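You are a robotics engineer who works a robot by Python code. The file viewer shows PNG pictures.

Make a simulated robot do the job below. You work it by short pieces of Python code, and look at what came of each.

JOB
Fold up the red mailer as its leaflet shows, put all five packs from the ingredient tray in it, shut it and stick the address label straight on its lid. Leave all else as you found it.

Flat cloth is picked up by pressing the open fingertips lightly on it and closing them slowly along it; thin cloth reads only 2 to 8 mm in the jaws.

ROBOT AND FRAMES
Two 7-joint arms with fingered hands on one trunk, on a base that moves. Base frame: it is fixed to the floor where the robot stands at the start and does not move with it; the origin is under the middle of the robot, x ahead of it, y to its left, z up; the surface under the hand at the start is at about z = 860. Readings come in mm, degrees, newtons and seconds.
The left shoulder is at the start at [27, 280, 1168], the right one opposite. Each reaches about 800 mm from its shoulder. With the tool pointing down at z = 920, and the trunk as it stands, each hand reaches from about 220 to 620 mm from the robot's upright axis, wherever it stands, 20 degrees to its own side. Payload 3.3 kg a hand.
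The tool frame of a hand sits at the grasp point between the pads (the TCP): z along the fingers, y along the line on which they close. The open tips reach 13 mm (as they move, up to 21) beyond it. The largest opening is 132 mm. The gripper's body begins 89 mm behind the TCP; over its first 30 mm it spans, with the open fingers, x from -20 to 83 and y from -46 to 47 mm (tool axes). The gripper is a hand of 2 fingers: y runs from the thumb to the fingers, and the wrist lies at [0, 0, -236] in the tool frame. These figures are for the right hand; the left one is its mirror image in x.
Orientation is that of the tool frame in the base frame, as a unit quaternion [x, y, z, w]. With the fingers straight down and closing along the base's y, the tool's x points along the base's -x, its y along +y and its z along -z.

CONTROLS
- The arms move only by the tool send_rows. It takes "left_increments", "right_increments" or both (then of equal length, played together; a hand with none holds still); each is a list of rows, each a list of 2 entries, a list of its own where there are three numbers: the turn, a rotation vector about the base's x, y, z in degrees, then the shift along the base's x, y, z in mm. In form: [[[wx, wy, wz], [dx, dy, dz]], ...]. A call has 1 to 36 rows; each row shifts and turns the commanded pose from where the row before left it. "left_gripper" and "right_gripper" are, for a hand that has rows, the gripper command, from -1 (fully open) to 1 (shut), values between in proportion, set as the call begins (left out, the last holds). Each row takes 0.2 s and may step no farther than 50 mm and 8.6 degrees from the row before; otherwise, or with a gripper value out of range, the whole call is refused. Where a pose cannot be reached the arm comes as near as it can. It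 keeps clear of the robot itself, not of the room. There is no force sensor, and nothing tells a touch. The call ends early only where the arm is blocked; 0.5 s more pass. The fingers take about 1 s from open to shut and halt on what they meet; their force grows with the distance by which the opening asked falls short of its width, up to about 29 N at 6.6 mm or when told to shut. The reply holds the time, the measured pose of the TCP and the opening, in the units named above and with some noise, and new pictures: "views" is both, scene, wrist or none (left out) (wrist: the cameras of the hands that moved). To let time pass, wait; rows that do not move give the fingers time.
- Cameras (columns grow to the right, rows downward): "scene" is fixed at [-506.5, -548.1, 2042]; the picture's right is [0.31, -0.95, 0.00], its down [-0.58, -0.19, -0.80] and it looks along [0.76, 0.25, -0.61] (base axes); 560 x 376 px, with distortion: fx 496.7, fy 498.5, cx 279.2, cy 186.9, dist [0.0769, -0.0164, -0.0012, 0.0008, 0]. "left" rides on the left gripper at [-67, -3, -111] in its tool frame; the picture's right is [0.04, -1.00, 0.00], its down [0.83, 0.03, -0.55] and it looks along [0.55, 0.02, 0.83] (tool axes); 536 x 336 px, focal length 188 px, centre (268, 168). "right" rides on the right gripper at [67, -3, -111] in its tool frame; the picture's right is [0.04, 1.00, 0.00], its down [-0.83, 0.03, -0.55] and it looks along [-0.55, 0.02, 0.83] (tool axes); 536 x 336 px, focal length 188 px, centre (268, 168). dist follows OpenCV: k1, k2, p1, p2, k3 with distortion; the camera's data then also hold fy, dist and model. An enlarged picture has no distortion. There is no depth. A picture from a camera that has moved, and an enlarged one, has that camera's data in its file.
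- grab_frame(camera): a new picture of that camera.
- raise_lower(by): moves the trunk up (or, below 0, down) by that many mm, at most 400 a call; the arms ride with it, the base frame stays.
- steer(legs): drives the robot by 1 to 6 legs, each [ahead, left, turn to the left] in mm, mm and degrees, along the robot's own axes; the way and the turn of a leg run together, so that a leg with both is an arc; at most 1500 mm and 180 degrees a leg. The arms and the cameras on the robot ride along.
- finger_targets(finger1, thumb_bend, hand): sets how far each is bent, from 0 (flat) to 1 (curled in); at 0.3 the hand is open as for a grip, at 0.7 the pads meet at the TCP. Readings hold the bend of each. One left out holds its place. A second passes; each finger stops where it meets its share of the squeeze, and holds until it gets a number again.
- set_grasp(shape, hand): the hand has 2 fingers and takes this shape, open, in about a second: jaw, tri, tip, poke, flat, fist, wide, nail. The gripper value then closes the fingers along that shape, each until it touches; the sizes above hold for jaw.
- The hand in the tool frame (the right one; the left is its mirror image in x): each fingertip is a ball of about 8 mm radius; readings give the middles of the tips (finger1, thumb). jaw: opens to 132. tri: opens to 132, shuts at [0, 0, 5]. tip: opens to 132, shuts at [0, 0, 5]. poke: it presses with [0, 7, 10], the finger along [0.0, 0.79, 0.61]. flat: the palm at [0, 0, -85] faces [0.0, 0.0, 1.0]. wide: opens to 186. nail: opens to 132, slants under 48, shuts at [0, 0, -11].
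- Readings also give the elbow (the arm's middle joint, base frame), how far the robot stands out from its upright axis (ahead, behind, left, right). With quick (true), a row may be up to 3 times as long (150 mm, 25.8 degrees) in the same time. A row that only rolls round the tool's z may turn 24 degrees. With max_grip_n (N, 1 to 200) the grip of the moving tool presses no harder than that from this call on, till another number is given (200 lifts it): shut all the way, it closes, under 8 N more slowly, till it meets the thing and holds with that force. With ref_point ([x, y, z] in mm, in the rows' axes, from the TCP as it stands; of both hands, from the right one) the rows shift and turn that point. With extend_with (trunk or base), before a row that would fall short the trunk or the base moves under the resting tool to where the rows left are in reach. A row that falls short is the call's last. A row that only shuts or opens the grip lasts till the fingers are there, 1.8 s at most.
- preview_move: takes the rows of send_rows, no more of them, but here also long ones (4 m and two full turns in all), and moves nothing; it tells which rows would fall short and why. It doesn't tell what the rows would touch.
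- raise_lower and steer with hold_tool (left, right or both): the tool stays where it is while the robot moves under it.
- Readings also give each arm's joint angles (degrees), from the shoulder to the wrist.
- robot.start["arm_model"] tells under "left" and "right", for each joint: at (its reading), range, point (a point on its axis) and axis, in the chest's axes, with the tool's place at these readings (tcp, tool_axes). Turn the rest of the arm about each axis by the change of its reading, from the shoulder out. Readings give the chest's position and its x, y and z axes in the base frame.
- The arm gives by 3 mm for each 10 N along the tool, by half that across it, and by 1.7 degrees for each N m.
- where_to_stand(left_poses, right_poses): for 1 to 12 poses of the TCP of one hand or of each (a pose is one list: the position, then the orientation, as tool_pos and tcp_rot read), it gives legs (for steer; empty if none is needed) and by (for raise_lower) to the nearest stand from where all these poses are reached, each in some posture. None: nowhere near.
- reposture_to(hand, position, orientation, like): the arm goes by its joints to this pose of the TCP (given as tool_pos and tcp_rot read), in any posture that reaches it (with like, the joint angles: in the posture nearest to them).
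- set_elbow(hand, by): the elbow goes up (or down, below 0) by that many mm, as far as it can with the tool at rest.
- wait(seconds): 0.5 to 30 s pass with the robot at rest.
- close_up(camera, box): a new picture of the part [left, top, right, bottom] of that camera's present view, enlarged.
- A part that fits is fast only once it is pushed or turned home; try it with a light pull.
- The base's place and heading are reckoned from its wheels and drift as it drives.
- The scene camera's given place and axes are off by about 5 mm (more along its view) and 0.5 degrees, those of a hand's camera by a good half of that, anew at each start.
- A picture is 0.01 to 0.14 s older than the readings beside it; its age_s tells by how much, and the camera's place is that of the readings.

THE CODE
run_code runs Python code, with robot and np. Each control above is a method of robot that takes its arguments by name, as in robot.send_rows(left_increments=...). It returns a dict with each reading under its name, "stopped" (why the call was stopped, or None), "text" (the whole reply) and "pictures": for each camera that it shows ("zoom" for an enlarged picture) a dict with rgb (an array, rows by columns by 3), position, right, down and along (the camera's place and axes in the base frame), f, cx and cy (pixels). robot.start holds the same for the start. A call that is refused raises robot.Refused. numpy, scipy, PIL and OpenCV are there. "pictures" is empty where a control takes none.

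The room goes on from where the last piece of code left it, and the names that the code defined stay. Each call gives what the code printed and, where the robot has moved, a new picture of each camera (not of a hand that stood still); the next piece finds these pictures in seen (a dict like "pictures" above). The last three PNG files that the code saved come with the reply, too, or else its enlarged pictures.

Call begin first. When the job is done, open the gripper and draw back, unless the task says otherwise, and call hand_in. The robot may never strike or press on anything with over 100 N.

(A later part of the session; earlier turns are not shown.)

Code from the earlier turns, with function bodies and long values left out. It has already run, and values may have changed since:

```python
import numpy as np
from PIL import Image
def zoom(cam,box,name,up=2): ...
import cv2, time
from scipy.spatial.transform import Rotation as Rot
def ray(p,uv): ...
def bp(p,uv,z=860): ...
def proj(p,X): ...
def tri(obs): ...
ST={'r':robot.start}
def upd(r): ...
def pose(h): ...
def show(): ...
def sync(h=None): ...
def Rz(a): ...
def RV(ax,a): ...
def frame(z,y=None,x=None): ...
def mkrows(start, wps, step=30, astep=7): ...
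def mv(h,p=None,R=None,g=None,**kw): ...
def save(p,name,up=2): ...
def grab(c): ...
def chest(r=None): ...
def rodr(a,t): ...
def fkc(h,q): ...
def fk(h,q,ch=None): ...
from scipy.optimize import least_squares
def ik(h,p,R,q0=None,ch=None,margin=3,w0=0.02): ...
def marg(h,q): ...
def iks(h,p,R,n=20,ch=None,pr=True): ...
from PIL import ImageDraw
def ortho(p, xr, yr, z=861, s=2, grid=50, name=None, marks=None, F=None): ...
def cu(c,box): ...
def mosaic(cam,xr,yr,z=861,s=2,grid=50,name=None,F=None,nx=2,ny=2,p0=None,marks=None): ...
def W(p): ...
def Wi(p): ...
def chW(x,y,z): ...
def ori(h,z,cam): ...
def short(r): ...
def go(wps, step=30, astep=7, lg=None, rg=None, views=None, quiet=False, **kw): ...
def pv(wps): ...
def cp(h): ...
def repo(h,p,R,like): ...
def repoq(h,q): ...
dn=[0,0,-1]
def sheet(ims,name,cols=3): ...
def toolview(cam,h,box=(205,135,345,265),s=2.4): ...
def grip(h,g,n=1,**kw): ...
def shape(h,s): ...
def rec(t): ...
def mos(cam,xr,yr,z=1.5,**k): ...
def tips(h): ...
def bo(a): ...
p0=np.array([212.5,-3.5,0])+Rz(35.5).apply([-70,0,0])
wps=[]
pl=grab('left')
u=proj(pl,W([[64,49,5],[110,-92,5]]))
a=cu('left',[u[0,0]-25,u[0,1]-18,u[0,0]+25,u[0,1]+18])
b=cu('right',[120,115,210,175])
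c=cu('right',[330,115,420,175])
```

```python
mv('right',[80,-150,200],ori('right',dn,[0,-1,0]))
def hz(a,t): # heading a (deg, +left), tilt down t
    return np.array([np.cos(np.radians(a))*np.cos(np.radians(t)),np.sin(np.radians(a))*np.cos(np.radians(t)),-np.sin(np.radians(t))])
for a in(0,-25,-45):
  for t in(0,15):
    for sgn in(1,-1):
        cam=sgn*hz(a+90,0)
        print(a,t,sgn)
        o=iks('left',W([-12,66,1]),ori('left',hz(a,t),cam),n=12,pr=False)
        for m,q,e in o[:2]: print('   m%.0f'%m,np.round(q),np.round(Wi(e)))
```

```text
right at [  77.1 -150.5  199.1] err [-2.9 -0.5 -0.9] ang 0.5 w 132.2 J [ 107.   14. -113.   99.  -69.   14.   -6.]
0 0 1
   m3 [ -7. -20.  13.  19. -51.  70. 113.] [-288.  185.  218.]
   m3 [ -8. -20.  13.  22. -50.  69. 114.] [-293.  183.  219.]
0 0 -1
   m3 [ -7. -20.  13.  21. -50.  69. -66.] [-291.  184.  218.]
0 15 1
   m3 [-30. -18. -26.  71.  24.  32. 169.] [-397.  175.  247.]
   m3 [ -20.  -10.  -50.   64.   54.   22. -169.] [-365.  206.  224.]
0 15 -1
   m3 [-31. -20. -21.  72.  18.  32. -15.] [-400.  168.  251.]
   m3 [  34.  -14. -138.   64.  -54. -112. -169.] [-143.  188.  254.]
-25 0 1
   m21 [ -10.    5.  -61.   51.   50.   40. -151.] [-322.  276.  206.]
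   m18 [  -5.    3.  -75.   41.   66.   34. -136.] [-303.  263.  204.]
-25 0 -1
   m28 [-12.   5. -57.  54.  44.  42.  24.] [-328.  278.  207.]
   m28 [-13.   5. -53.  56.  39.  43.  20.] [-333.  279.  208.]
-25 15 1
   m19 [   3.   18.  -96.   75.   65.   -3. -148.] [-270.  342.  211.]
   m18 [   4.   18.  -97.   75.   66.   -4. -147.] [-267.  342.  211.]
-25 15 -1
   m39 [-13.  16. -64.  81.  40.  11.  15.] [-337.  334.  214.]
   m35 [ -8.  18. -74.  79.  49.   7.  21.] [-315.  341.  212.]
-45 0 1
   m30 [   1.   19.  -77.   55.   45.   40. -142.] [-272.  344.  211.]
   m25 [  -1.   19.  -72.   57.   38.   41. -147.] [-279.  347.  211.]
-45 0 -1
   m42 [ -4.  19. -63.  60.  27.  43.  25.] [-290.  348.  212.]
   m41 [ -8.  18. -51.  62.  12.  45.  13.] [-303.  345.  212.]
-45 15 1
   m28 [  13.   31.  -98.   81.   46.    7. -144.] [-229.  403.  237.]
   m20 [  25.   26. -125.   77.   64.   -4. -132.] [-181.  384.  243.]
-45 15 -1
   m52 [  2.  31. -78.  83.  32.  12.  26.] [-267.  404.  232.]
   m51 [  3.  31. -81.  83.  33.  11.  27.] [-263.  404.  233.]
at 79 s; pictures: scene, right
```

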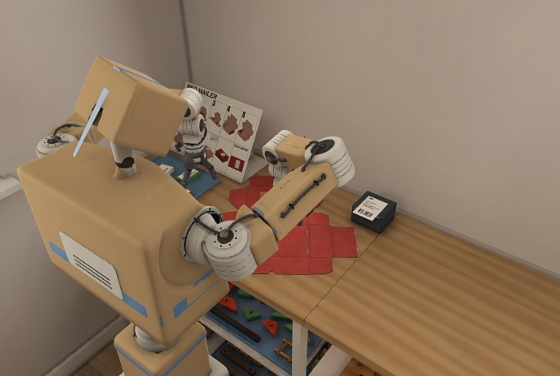

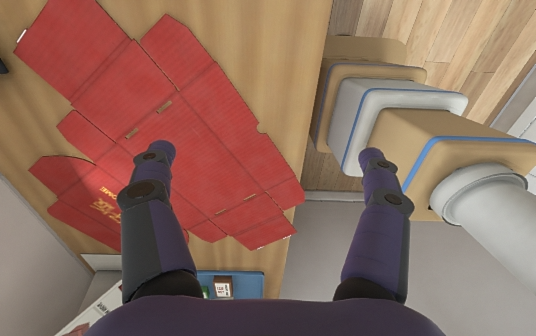

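```python
BL=[np.array([210.,-2,0]),35.5]
def B2W(p): return BL[0]+Rz(BL[1]).apply(np.array(p,float))
SL=np.array([[42,118,1.5],[-42,118,1.5],[42,-118,1.5],[-42,-118,1.5]])
def findslot(cam,p0,Xw):
    u=proj(p0,W(Xw))[0];d=np.linalg.norm(W(Xw)-p0['position']);hw=max(22,188*38/d)
    if (W(Xw)-p0['position'])@p0['along']<0 or not(hw<u[0]<536-hw and hw<u[1]<290-hw*0.5): return None
    p=cu(cam,[u[0]-hw,u[1]-hw,u[0]+hw,u[1]+hw])
    s=6;xs=np.arange(-26,26,1/s);X,Y=np.meshgrid(xs,xs,indexing='ij')
    P=W(Xw+np.stack([X.ravel(),Y.ravel(),0*X.ravel()],1))
    w=proj(p,P).astype(np.float32).reshape(X.shape+(2,))
    im=cv2.remap(p['rgb'],w[...,0],w[...,1],cv2.INTER_LINEAR,borderMode=cv2.BORDER_REPLICATE).astype(float)
    red=im[...,0]-im[...,1];med=np.median(red)
    if med<40: return None
    m=(red<med*0.6).astype(np.uint8)
    n,lab,st,cen=cv2.connectedComponentsWithStats(m)
    for k in range(1,n):
        a=st[k,4]/s/s
        if 90<a<220 and st[k,0]>0 and st[k,1]>0 and st[k,0]+st[k,2]<m.shape[1] and st[k,1]+st[k,3]<m.shape[0]:
            Xs=Xw+np.array([xs[0]+cen[k,1]/s,xs[0]+cen[k,0]/s,0])
            return Xs,p
    return None
OBS=[]
def collect(cam):
    p0=grab(cam);o=[]
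    for k,sl in enumerate(SL):
        f=findslot(cam,p0,B2W(sl))
        if f is not None:
            Xs,p=f;d=W(Xs)-p['position'];Rc=np.stack([p['right'],p['down'],p['along']],1);dc=Rc.T@d
            OBS.append((cam,k,np.array(p['position']),Rc,dc/np.linalg.norm(dc)));o.append((k,np.round(Xs[:2],1).tolist()))
    print(cam,o)
def mir(v): return [v[0],-v[1],v[2]]
views=[([130,-130,200],dn,[0,-1,0]),([130,-130,110],dn,[0,-1,0]),([100,-110,160],[0,0,-1],[-1,-0.6,0]),([90,-80,130],[0.1,0,-1],[-1,0,0]),([170,-90,170],[0.3,0.2,-1],[0,-1,0]),([230,-90,200],[0.5,0.2,-1],[1,-1,0]),([260,-80,200],[0.6,0.3,-1],[1,-0.1,0]),([200,-150,260],[0.4,0.0,-1],[1,-1,0]),([110,-220,220],dn,[0,-1,0])]
go({'left':([80,280,240],None)})
for p,z,c in views:
    mv('right',p,ori('right',z,c),quiet=True);collect('right')
for p,z,c in views[:-1]:
    mv('left',np.array(mir(p))+[0,30,0],ori('left',mir(z),mir(c)),quiet=True);collect('left')
```

```text
left at [ 79.2 281.6 238.8] err [-0.8  1.6 -1.2] ang 0.1 w 131.9 J [ 114.   38. -114.  107.  -76.   15.  -24.]
right [(0, [175.0, 116.1]), (1, [106.8, 67.6]), (2, [311.4, -75.0]), (3, [243.2, -123.7])]
right at [ 127.7 -132.9  109.6] err [-2.3 -2.9 -0.4] ang 0.3 w 132.2 J [  94.    3. -121.   73.  -62.   12.  -19.]
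right [(0, [175.7, 115.6]), (1, [107.6, 67.2]), (2, [311.7, -74.5]), (3, [243.6, -123.1])]
right [(0, [173.7, 114.6]), (1, [105.7, 66.1]), (2, [309.5, -76.0]), (3, [241.6, -124.6])]
right [(1, [108.3, 68.5]), (2, [312.0, -74.0]), (3, [243.8, -122.4])]
right [(0, [176.6, 115.1]), (1, [108.4, 66.5]), (2, [313.1, -75.3]), (3, [244.9, -124.1])]
right [(0, [178.0, 114.8]), (1, [109.8, 66.4]), (2, [314.0, -75.6]), (3, [245.6, -124.3])]
right [(0, [176.6, 115.9]), (1, [108.4, 67.3]), (2, [312.5, -74.9]), (3, [244.1, -123.5])]
right at [ 198.2 -153.2  260.6] err [-1.8 -3.2  0.6] ang 0.3 w 132.2 J [ 113.   13. -114.   91.  -67.   -0.  -55.]
right [(0, [177.9, 116.0]), (1, [109.7, 67.6]), (2, [313.5, -74.5]), (3, [245.3, -122.9])]
right at [ 109.3 -222.7  221.2] err [-0.7 -2.7  1.2] ang 0.4 w 132.2 J [ 112.   23. -117.   96.  -70.   18.  -19.]
right [(0, [173.0, 114.2]), (1, [105.2, 65.9]), (3, [241.3, -123.7])]
left at [132.6 161.5 199.3] err [ 2.6  1.5 -0.7] ang 0.3 w 131.9 J [ 106.   12. -117.   83.  -69.   18.  -19.]
left [(0, [177.3, 120.6]), (1, [108.6, 72.1]), (2, [313.3, -71.2]), (3, [244.6, -119.5])]
left [(0, [176.4, 119.0]), (1, [107.3, 70.1]), (3, [244.3, -122.7])]
left [(0, [175.7, 119.5]), (1, [107.0, 70.7]), (2, [311.4, -72.3]), (3, [243.1, -121.2])]
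left [(0, [175.7, 120.1]), (1, [106.7, 71.0]), (2, [311.8, -72.6])]
left [(0, [178.6, 119.2]), (1, [109.7, 70.0]), (2, [316.1, -73.5]), (3, [247.2, -122.5])]
left [(0, [178.5, 118.8]), (1, [109.8, 69.9]), (2, [315.6, -74.1]), (3, [246.7, -122.8])]
left [(0, [177.2, 117.4]), (1, [108.6, 68.6]), (2, [314.1, -75.4]), (3, [245.2, -124.1])]
left [(0, [179.3, 119.6]), (1, [110.3, 70.7]), (2, [316.3, -73.5]), (3, [247.2, -122.3])]
at 112 s; pictures: scene, right, left, 206_zoom.png, 207_zoom.png, 208_zoom.png
```

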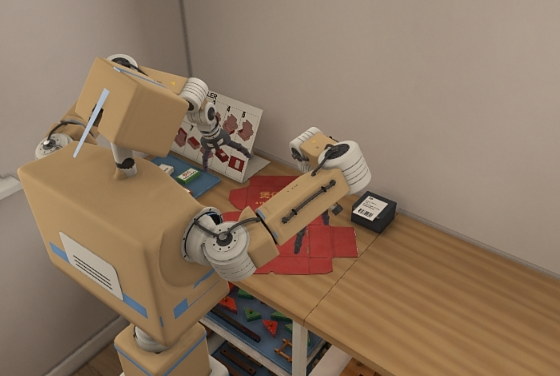

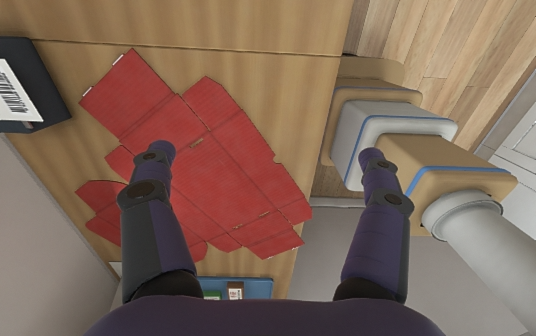

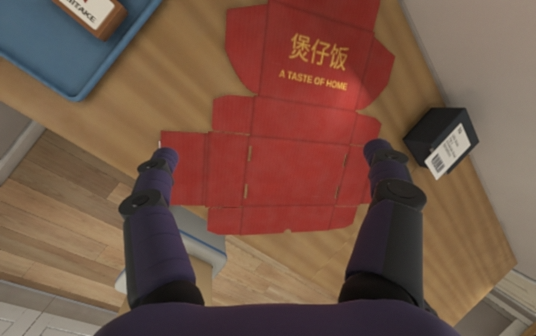

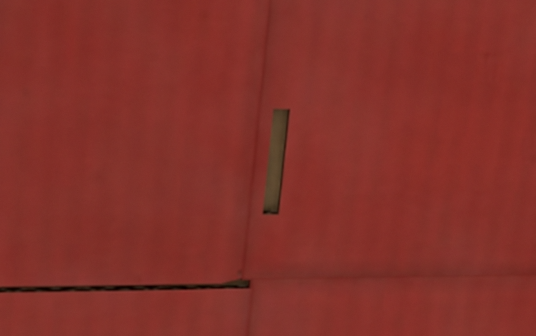

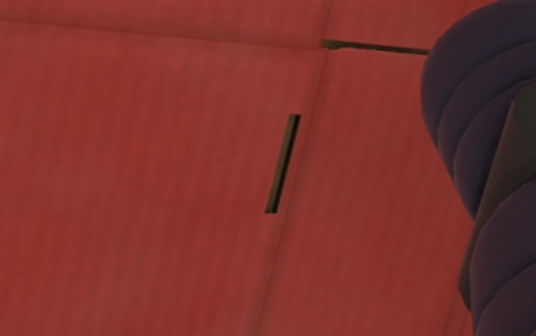

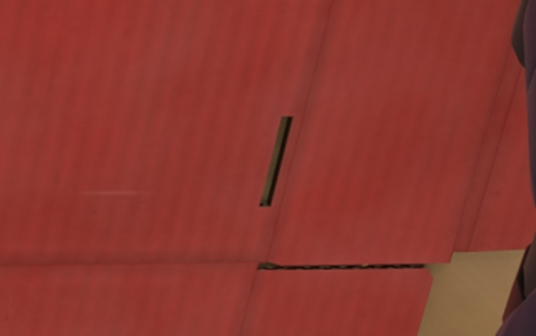

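```python
def res(x):
    cal={'right':x[0:6],'left':x[6:12]};cx,cy,a,dx,dy,z=x[12:18];o=[]
    for cam,k,pos,Rc,dc in OBS:
        c=cal[cam];X=np.array([cx,cy,z])+Rz(a).apply([np.sign(SL[k,0])*dx,np.sign(SL[k,1])*dy,0])
        R2=Rc@Rot.from_rotvec(np.radians(c[3:])).as_matrix();p2=pos+Rc@c[:3]
        d=R2@dc;v=W(X)-p2;o+=list(v-d*(v@d))
    return np.r_[o,x[[0,1,2,6,7,8]]/3,x[[3,4,5,9,10,11]]/0.35,(z-1.3)/1.0]
s=least_squares(res,np.r_[np.zeros(12),210,-2,35.5,42,118,1.5]);print(np.round(s.x,2).tolist(),np.sqrt(np.mean(s.fun[:-13]**2)))
CAL={'right':s.x[:6],'left':s.x[6:12]}
def fix(p,cam):
    if cam not in CAL or p.get('fixed'): return p
    p=dict(p);c=CAL[cam];Rc=np.stack([p['right'],p['down'],p['along']],1);R2=Rc@Rot.from_rotvec(np.radians(c[3:])).as_matrix()
    Rm=Rc
    p['position']=np.array(p['position'])+Rm@c[:3];p['right'],p['down'],p['along']=R2.T;p['fixed']=True;return p
def grab(c): return fix(robot.grab_frame(camera=c)['pictures'][c],c)
def cu(c,box): return fix(robot.close_up(camera=c,box=[int(b) for b in box])['pictures']['zoom'],c)
BL=[np.array([s.x[12],s.x[13],0]),s.x[14]]
mos('left',(-40,120),(-40,260),name='a.png',s=4,nx=1,ny=1,grid=20)
mos('right',(-40,120),(-40,260),name='b.png',s=4,nx=1,ny=1,grid=20)
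```

```text
[0.29, -0.63, -2.1, -0.27, -0.11, 0.28, -0.6, -0.74, 0.12, -0.34, -0.08, 0.04, 210.4, -2.69, 35.23, 42.32, 118.42, 1.2] 0.590585267178517
at 112 s; pictures: a.png, b.png
```

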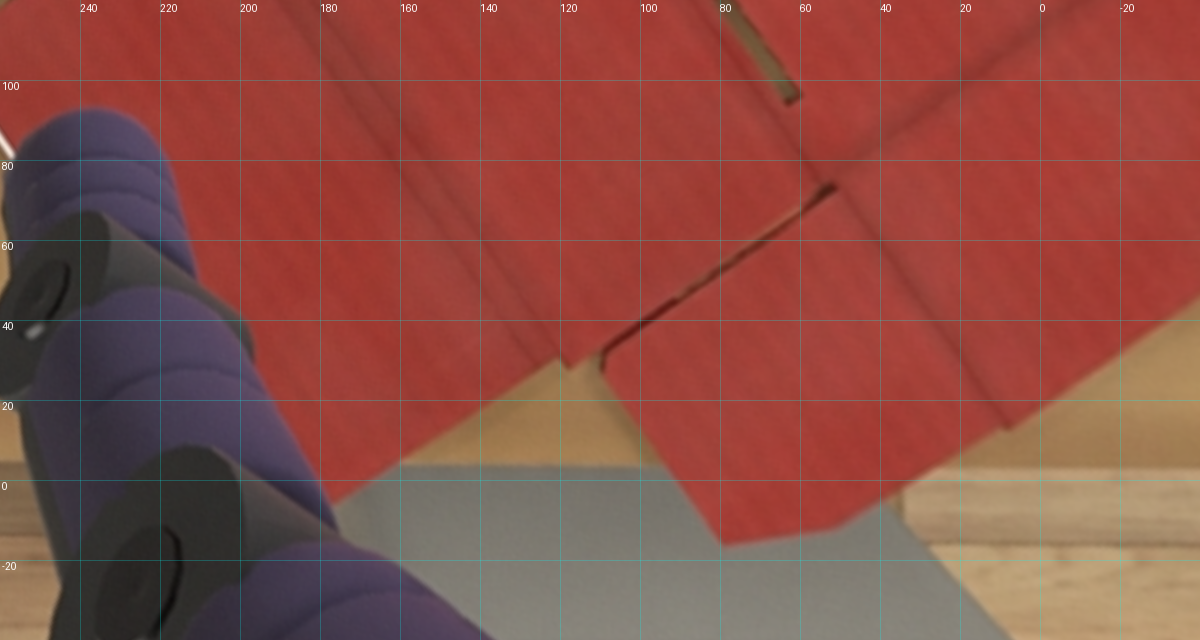

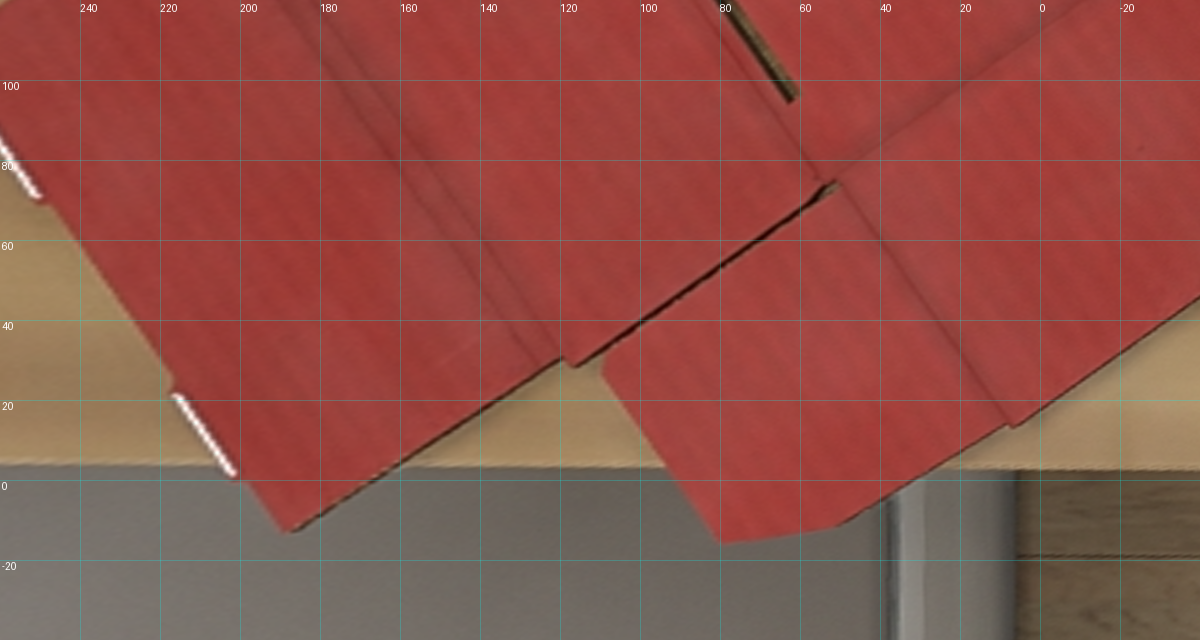

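```python
RL=ori('left',hz(-35,0),-hz(55,0))
wps=[{'left':([100,200,220],ori('left',[0.3,-0.3,-1],[0,1,0]))},{'left':([20,170,180],ori('left',hz(-35,55),[-1,-0.3,0]))},{'left':([-20,130,110],ori('left',hz(-35,25),-hz(55,0)))},{'left':([-55,102,40],RL)},{'left':([-55,102,0.6],RL)}]
r=pv(wps+[{'left':([-11,71,0.6],RL)},{'left':([-80,110,0.6],RL)}]);print(r['text'])
q=ST['r']['left_joint angles']
for w in wps:
    q,e=ik('left',W(w['left'][0]),w['left'][1],q);print(np.round(q),round(e,1))
```

```text
PV: every row is in reach
every row is in reach
left fingertips at the last pose, as now bent (base frame): [[461.0, 61.0, 935.0], [461.0, 61.0, 786.0]]
[ 106.   44. -111.  120.  -56.   -6.  -19.] 0.0
[ 111.   34. -144.  141.  -22.  -44.  100.] 11.3
[  36.   43. -131.  125.   74.  -26.   21.] 0.0
[   5.   24. -110.   66.   81.   14.   46.] 0.0
[ -2.  14. -95.  42.  77.  28.  57.] 0.0
at 112 s; pictures: scene
```

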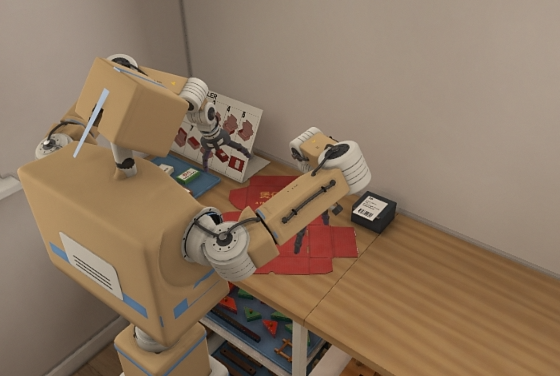

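```python
go(wps,lg=0.5,views='wrist');print(tips('left'))
save(cu('left',[170,90,370,215]),'a.png')
```

```text
left at [-51.7 101.4   1.1] err [ 3.3 -0.6  0.5] ang 0.3 w 33.1 J [ -5.  16. -86.  49.  69.  34.  50.]
[[-47.8  98.5  25.2]
 [-48.   99.1 -23.4]]
at 121 s; pictures: scene, left, a.png
```

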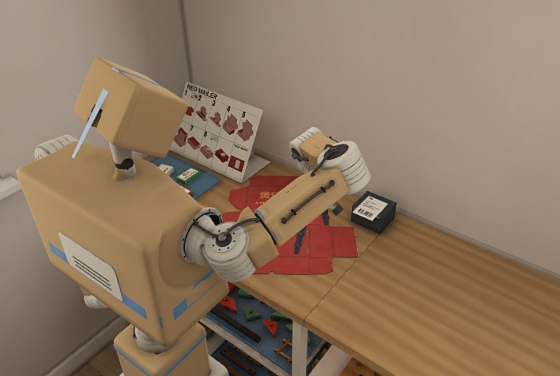

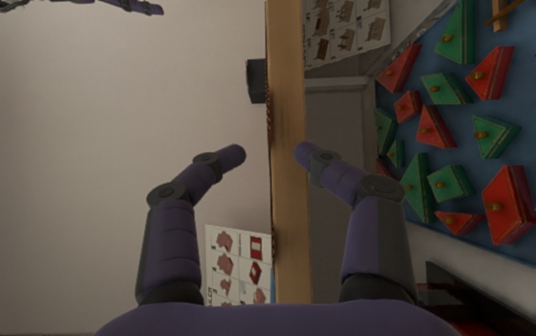

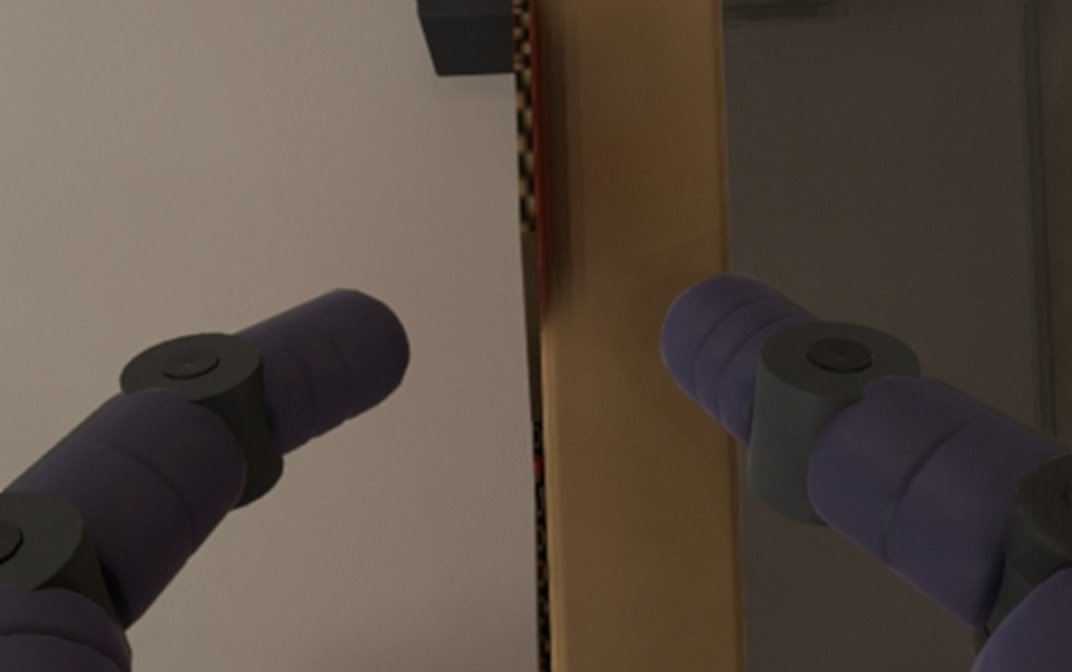

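```python
def servo(h,p,R=None,n=2,tol=0.9,**k):
    p=np.array(p,float);mv(h,p,R,quiet=True,**k)
    for i in range(n):
        e=p-Wi(pose(h)[0])
        if np.linalg.norm(e)<tol: break
        mv(h,cp(h)+e*0.8,quiet=True)
    print(h,'servo at',Wi(pose(h)[0]),'cmd',cp(h))
servo('left',[-20,77,0.8]);servo('left',[-12,71,0.8],n=1);print(tips('left'))
grip('left',1,n=3,max_grip_n=15);print(tips('left'),ST['r']['left_width'])
save(cu('left',[200,100,340,190]),'a.png')
mv('left',cp('left')+[-30,8,0.5],step=8,views='wrist');print(tips('left'),ST['r']['left_width'])
mos('right',(-100,400),(-300,300),name='b.png',s=1.6,nx=1,ny=1)
```

```text
left at [-18.4  76.6   1.8] err [ 2.6 -2.1  0.7] ang 0.2 w 33.1 J [ -1.  13. -86.  48.  65.  31.  48.]
left servo at [-20.   77.7  -1. ] cmd [-22.3  79.    0.3]
left servo at [-12.8  70.5   0.1] cmd [-11.2  71.4   1.1]
[[ -8.6  67.6  24.2]
 [ -9.2  67.8 -23.6]]
[[-10.4  67.1   8.1]
 [-11.5  67.4  -5.1]] 3.2
left at [-40.8  77.    1.5] err [ 0.4 -2.4 -0.1] ang 0.1 w 2.4 J [ -4.  14. -86.  50.  66.  32.  46.]
[[-36.1  74.1   9.4]
 [-37.1  74.6  -5.6]] 2.4
at 128 s; pictures: scene, left, a.png, b.png
```

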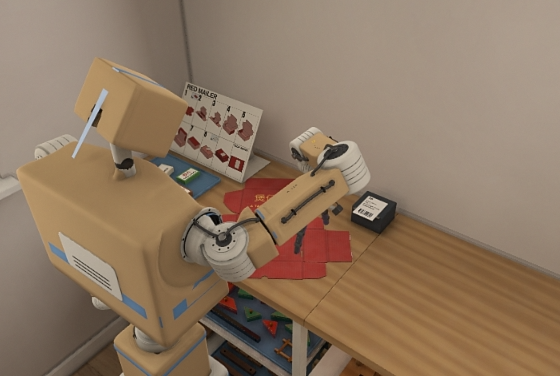

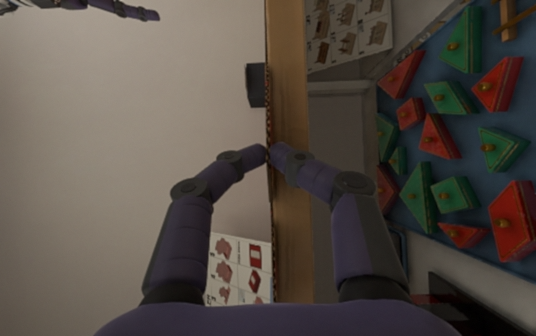

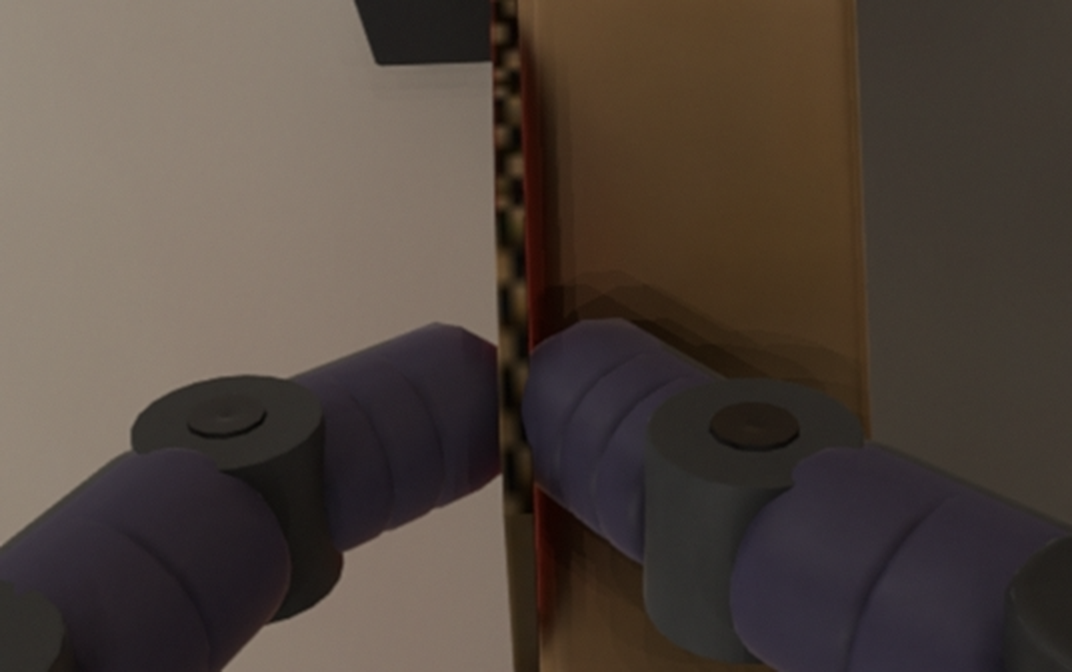

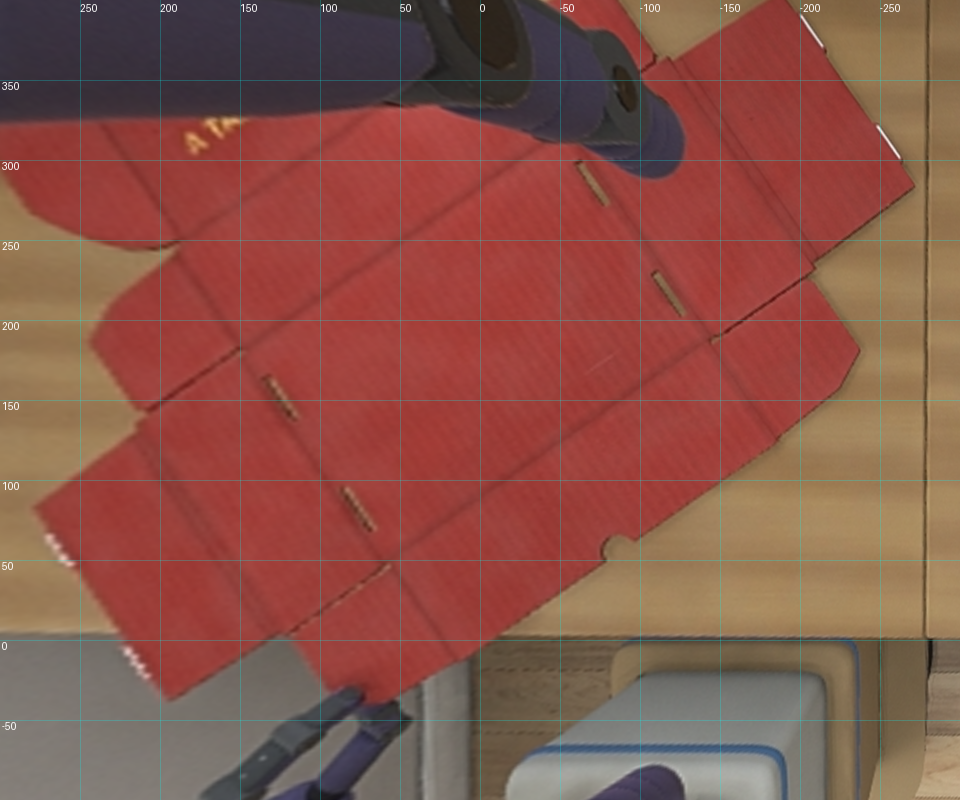

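```python
def blankpose(cam,guess=None):
    global BL
    if guess is not None: BL=[np.array([guess[0],guess[1],0.]),guess[2]]
    p0=grab(cam);A=[];Bq=[]
    for sl in SL:
        f=findslot(cam,p0,B2W(sl))
        if f is not None: A.append(np.sign(sl[:2])*[42.3,118.4]);Bq.append(f[0][:2])
    if len(A)<2: print('only',len(A),'slots');return
    A=np.array(A);Bq=np.array(Bq);a=A-A.mean(0);b=Bq-Bq.mean(0)
    th=np.degrees(np.arctan2((a[:,0]*b[:,1]-a[:,1]*b[:,0]).sum(),(a*b).sum()))
    c=Bq.mean(0)-Rz(th).apply([*A.mean(0),0])[:2]
    BL=[np.array([c[0],c[1],0]),th];print('blank',BL[0][:2],'%.1f'%th,'n',len(A))
blankpose('right',[183,3,34.7])
grip('left',0.7,n=2)
RL=ori('left',hz(-20,0),-hz(70,0))
g=B2W([-128,170,0]);print(g)
tcp=g-5*hz(-20,0)+[0,0,1.2]
servo('left',tcp,RL,n=1)
grip('left',1,n=3,max_grip_n=200);print(tips('left'),ST['r']['left_width'])
a0=BL[1];c0=BL[0].copy();gl=Rz(-a0).apply(tips('left').mean(0)*[1,1,0]-c0);print(gl)
wps=[]
for s_ in np.linspace(0,1,7)[1:]:
    c=c0*(1-s_)+np.array([95,0,0])*s_;a=a0*(1-s_);hd=-20-(a0-a)
    wps.append({'left':(c+Rz(a).apply(gl)-5*hz(hd,0)+[0,0,1.2],ori('left',hz(hd,0),-hz(hd+90,0)))})
pv(wps);print([w['left'][0] for w in wps])
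go(wps,step=8,astep=2.5)
mos('right',(-100,400),(-320,320),name='b.png',s=1.6,nx=1,ny=1)
```

```text
blank [183.4   4.5] 34.7 n 4
[-18.6  71.6   0. ]
left at [-20.2  70.9   0.6] err [ 3.  -2.4 -0.6] ang 0.2 w 22.2 J [-15.   1. -52.  53.  44.  45.  22.]
left at [-22.8  73.9   1.4] err [ 2.9 -1.2 -0.3] ang 0.2 w 22.2 J [-16.   2. -52.  54.  45.  44.  22.]
left servo at [-22.8  73.9   1.4] cmd [-25.7  75.2   1.7]
[[-18.8  72.3   8.3]
 [-19.   72.9  -4.4]] 0.2
[-127.7  171.     0. ]
PV: every row is in reach
[array([-30.2,  94. ,   1.2]), array([-34.9, 112.9,   1.2]), array([-37.6, 130.5,   1.2]), array([-38.5, 146.9,   1.2]), array([-37.8, 161.8,   1.2]), array([-35.6, 175.1,   1.2])]
left at [-33.7 173.4   1. ] err [ 1.9 -1.8 -0.2] ang 0.3 w 0.3 J [ -2.  34. -63.  57.  24.  60.  34.]
at 137 s; pictures: scene, left, b.png
```

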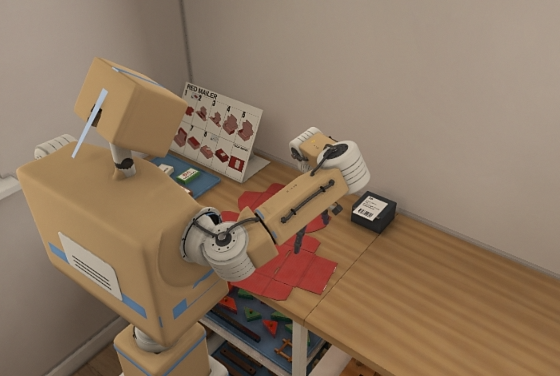

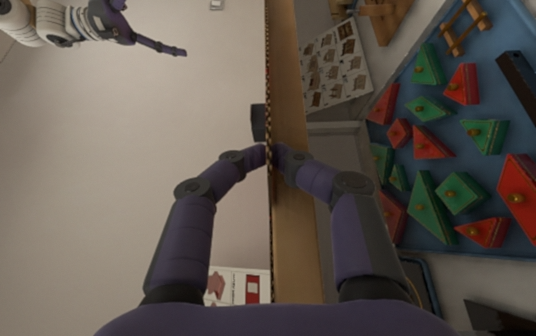

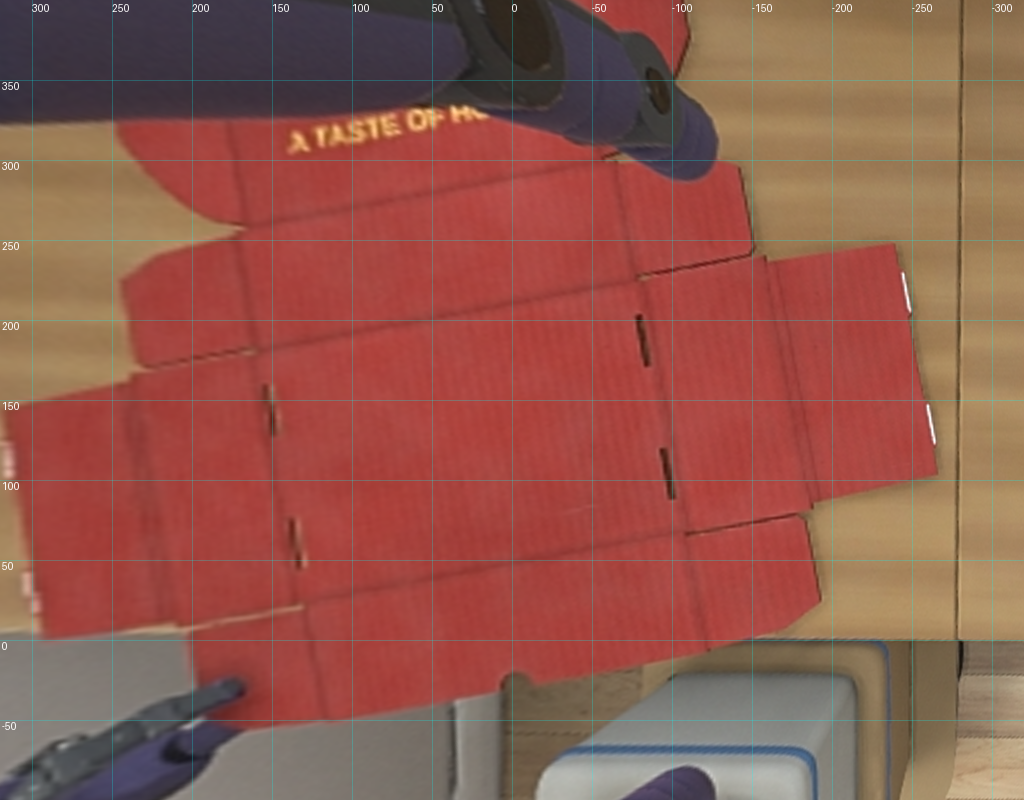

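```python
blankpose('right',[124,28,10.5])
ANG=dict(F=0,B=0,EFL=0,EFR=0,EBL=0,EBR=0,SL=0,SR=0,IL=0,IR=0,L=0,T=0,DL=0,DR=0)
def hinge(pt,ax,a):
    R=RV(ax,a).as_matrix() if a else np.eye(3);T=np.eye(4);T[:3,:3]=R;pt=np.array(pt,float);T[:3,3]=pt-R@pt;return T
HZ=1.2
def Ts(A=None):
    A={**ANG,**(A or {})};T={'floor':np.eye(4)}
    T['F']=hinge([-80,0,HZ],[0,1,0],A['F']);T['B']=hinge([80,0,HZ],[0,-1,0],A['B'])
    T['L']=T['B']@hinge([157.5,0,HZ],[0,-1,0],A['L']);T['T']=T['L']@hinge([313,0,HZ],[0,-1,0],A['T'])
    for n,s in(('L',1),('R',-1)):
        T['EF'+n]=T['F']@hinge([0,s*121.5,HZ],[s,0,0],A['EF'+n]);T['EB'+n]=T['B']@hinge([0,s*121.5,HZ],[s,0,0],A['EB'+n])
        T['S'+n]=hinge([0,s*124,HZ],[s,0,0],A['S'+n])
        T['R'+n]=T['S'+n]@hinge([0,s*202,HZ],[s,0,0],A['I'+n]/2);T['I'+n]=T['R'+n]@hinge([0,s*208.5,HZ],[s,0,0],A['I'+n]/2)
        T['D'+n]=T['L']@hinge([0,s*113,HZ],[s,0,0],A['D'+n])
    return T
POLY={'floor':[(-80,-124),(80,-124),(80,124),(-80,124)],'F':[(-80,-121.5),(-156.5,-121.5),(-156.5,121.5),(-80,121.5)],'B':[(80,-121.5),(157.5,-121.5),(157.5,121.5),(80,121.5)],'L':[(157.5,-113),(313,-113),(313,113),(157.5,113)],'T':[(313,-109),(366,-109),(379,-103),(384,-90),(384,90),(379,103),(366,109),(313,109)]}
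for n,s in(('L',1),('R',-1)):
    for k,pl in{'EF':[(-83,121.5),(-83,196),(-139,196),(-151,171),(-154.5,121.5)],'EB':[(82,121.5),(82,196),(139,196),(150,171),(154.5,121.5)],'S':[(-81,124),(-81,202),(81,202),(81,124)],'R':[(-77,202),(-77,208.5),(77,208.5),(77,202)],'I':[(-77,208.5),(-74,283.5),(74,283.5),(77,208.5)],'D':[(159,113),(162,128),(172,146),(195,165),(228,182),(282,182),(305,113)]}.items():
        POLY[k+n]=[(x,s*y) for x,y in pl]
def pt(k,xy,A=None,z=HZ): return B2W((Ts(A)[k]@np.array([xy[0],xy[1],z,1]))[:3])
def overlay(p,A=None,keys=None,up=2,name=None,extra=None):
    im=Image.fromarray(p['rgb']);im=im.resize((int(im.width*up),int(im.height*up)),Image.LANCZOS);d=ImageDraw.Draw(im,'RGBA');T=Ts(A)
    for k in keys or POLY:
        P=np.array([[x,y,HZ,1] for x,y in POLY[k]])@T[k].T;P=W(B2W(P[:,:3]))
        for a,b in zip(P,np.roll(P,1,0)):
            Q=np.linspace(a,b,8);ok=(Q-p['position'])@p['along']>15
            if ok.sum()>1: d.line([tuple(u) for u in (proj(p,Q[ok])+0.5)*up-0.5],fill=(0,255,120,170),width=1)
    for X in extra or []:
        u=(proj(p,W(X))[0]+0.5)*up;d.ellipse([u[0]-3,u[1]-3,u[0]+3,u[1]+3],outline=(255,255,0))
    if name: im.save(name)
    return im
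def Bv(v): return Rz(BL[1]).apply(np.array(v,float))
def bori(h,z,cam): return ori(h,Bv(z),Bv(cam))
overlay(grab('right'),name='a.png')
grip('left',0.7,n=2)
def frontpose(a,y=50,r=63):
    R=RV([0,1,0],a);z=R.apply(hz(-50,0));cam=R.apply(-hz(40,0))
    tip=np.array([-80,y,HZ])+R.apply([-r,0,0])
    return B2W(tip-5*z),bori('left',z,cam)
p,R=frontpose(0);print(p)
go([{'left':([-80,165,1.2],None)},{'left':(p+[-45,20,0],R)},{'left':(p,R)}],step=25)
pv([{'left':frontpose(a)} for a in range(15,131,15)])
hold=B2W([0,-62,0])
go([{'right':(hold+[0,0,100],bori('right',[0.15,0,-1],[-1,0,0]))}],rg=0)
```

```text
blank [123.4  27.8] 10.6 n 4
[-30.2  53.7   1.2]
left at [-27.7  51.7  -1.6] err [ 2.5 -2.  -2.8] ang 0.6 w 18.6 J [ -9.  15. -61.  61.  31.  42.  21.]
PV: every row is in reach
right at [133.2 -33.2 100.9] err [-1.6 -0.1  0.9] ang 0.5 w 65.4 J [  85.   -9. -107.   60.  -69.   -3.   60.]
at 143 s; pictures: scene, right, left, a.png
```

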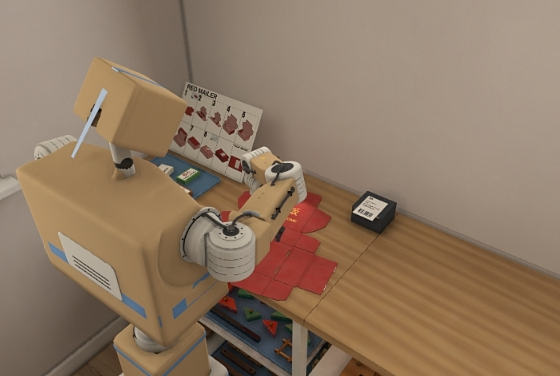

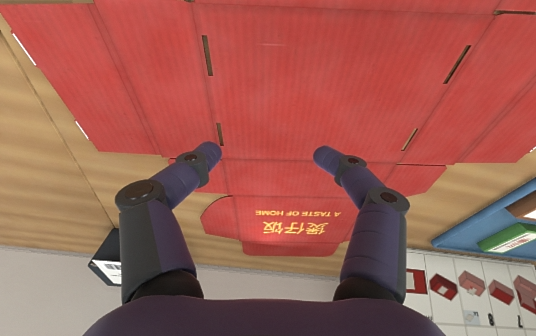

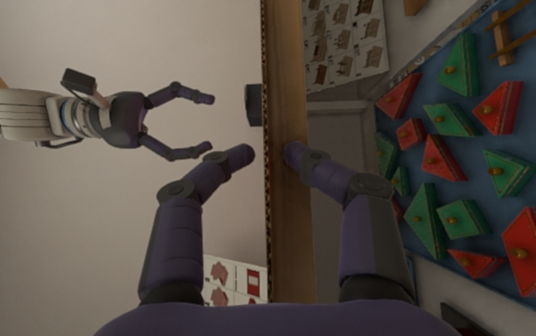

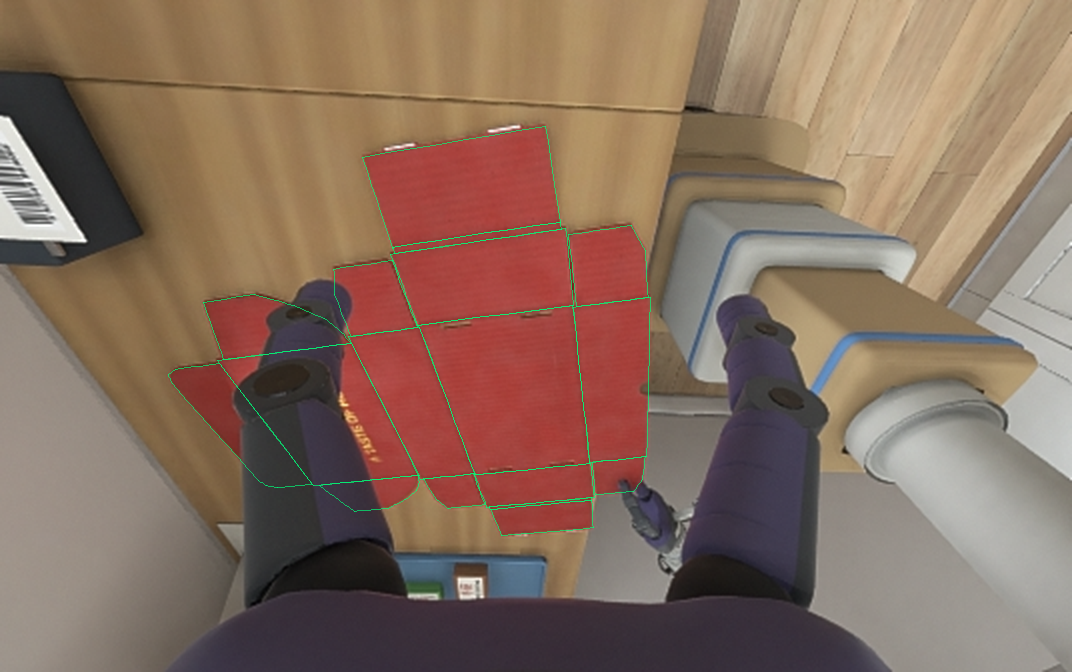

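```python
hold=B2W([15,-70,0]);RH=bori('right',[0.15,0.1,-1],[0,-1,0])
mv('right',hold+[0,0,40],RH,g=1)
def press(h,z0,dz=2,lim=2.0,zmin=None):
    p=cp(h);z=z0
    while z>=(zmin if zmin is not None else z0-12):
        mv(h,[p[0],p[1],z],quiet=True);e=Wi(pose(h)[0])[2]-z
        print('z',z,'err %.1f'%e,tips(h)[:,2])
        if e>lim: break
        z-=dz
press('right',18)
grip('left',0.87,n=2)
go([{'left':frontpose(a)} for a in range(10,61,10)],step=12,astep=10)
print(tips('left'),ST['r']['left_width'])
overlay(grab('right'),dict(F=57),name='a.png')
```

```text
right at [149.8 -38.6  42.5] err [-1.2 -0.4  2.5] ang 0.3 w 0.0 J [  83.  -10. -126.   55.  -47.    9.  -29.]
z 18 err 0.6 [12.9 15.6]
z 16 err 1.7 [12.  14.7]
right at [149.7 -38.9  17.4] err [-1.4 -0.7  3.4] ang 0.3 w 0.0 J [  78.  -12. -126.   47.  -47.    8.  -33.]
z 14 err 3.4 [11.8 14.4]
Traceback (most recent call last):
  File "code31", line 12, in <module>
    go([{'left':frontpose(a)} for a in range(10,61,10)],step=12,astep=10)
    ~~^^^^^^^^^^^^^^^^^^^^^^^^^^^^^^^^^^^^^^^^^^^^^^^^^^^^^^^^^^^^^^^^^^^
  File "code14", line 17, in go
    r=upd(robot.send_rows(**a,**kw))
          ~~~~~~~~~~~~~~~^^^^^^^^^^
Refused: row 1 steps farther than a row can; nothing moved
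at 149 s; pictures: scene, right, left
```

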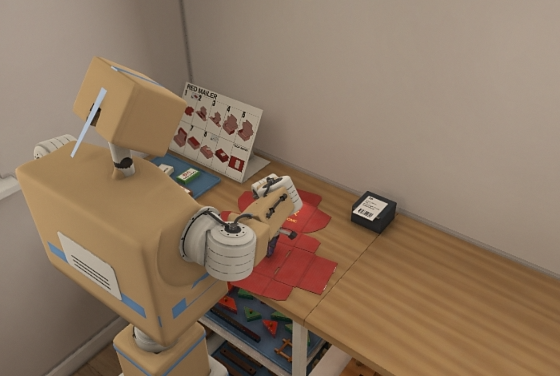

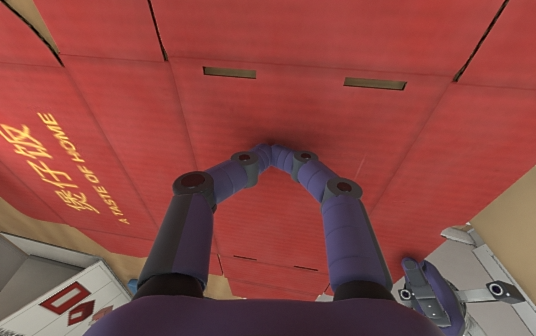

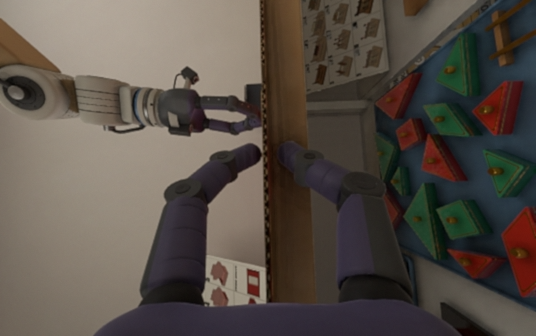

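```python
go([{'left':frontpose(a)} for a in np.arange(7.5,61,7.5)],step=12,astep=8)
print(tips('left'),ST['r']['left_width'])
a=overlay(grab('right'),dict(F=57),up=1.5)
grip('left',0.2,n=3)
b=overlay(grab('right'),dict(F=57),up=1.5)
sheet([a,b],'a.png',1)
```

```text
left at [ 2.8 63.2 58.2] err [ 0.5  3.4 -0.3] ang 0.3 w 8.1 J [  4.  39. -54. 113. -13. -23.  81.]
[[15.6 61.5 61.1]
 [-5.4 58.8 50.2]] 8.1
at 153 s; pictures: scene, left, a.png
```

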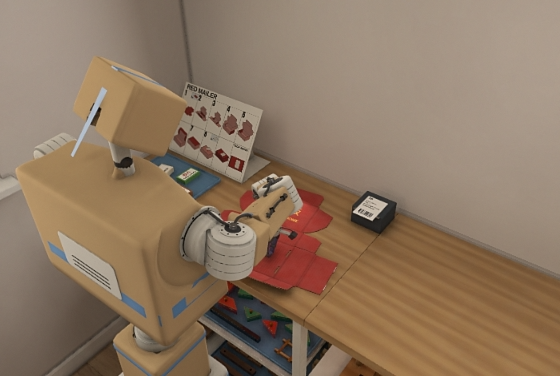

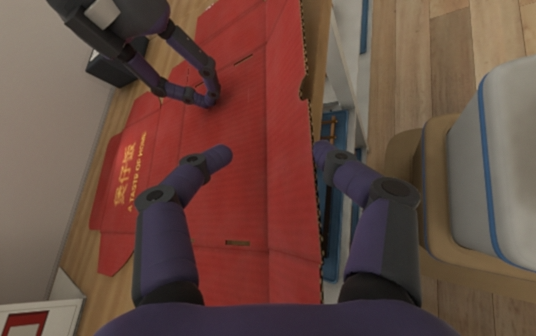

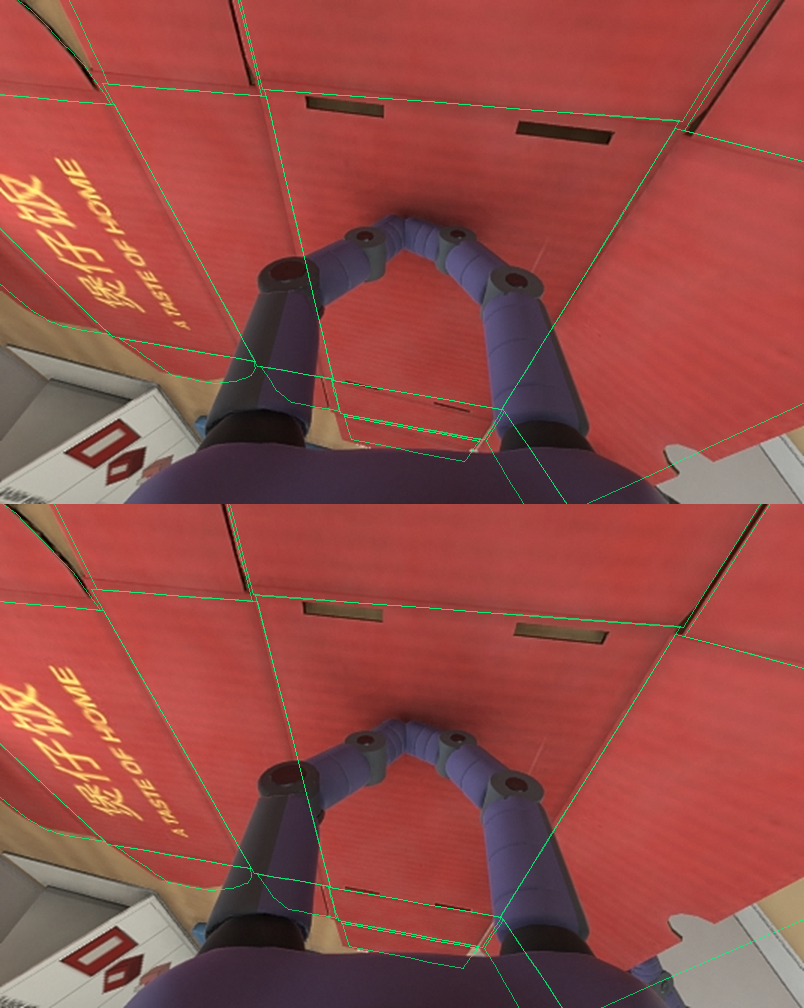

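```python
def fitang(p,key,panel,xy,uv,A=None,z=HZ):
    best=min((np.linalg.norm(proj(p,W(pt(panel,xy,{**(A or {}),key:a},z)))[0]-uv),a) for a in np.arange(-20,200,0.5))
    return best[1],round(best[0],1)
go([{'left':frontpose(a)} for a in (52.5,45,37.5,30)],step=12,astep=8)
p=grab('left');overlay(p,dict(F=20),name='a.png')
pr_=grab('right');overlay(pr_,dict(F=20),name='b.png')
```

```text
left at [-18.6  57.8  36.7] err [2.9 2.4 2.4] ang 0.6 w 52.3 J [-10.  32. -59. 100.  17.   0.  37.]
at 155 s; pictures: scene, left, a.png, b.png
```

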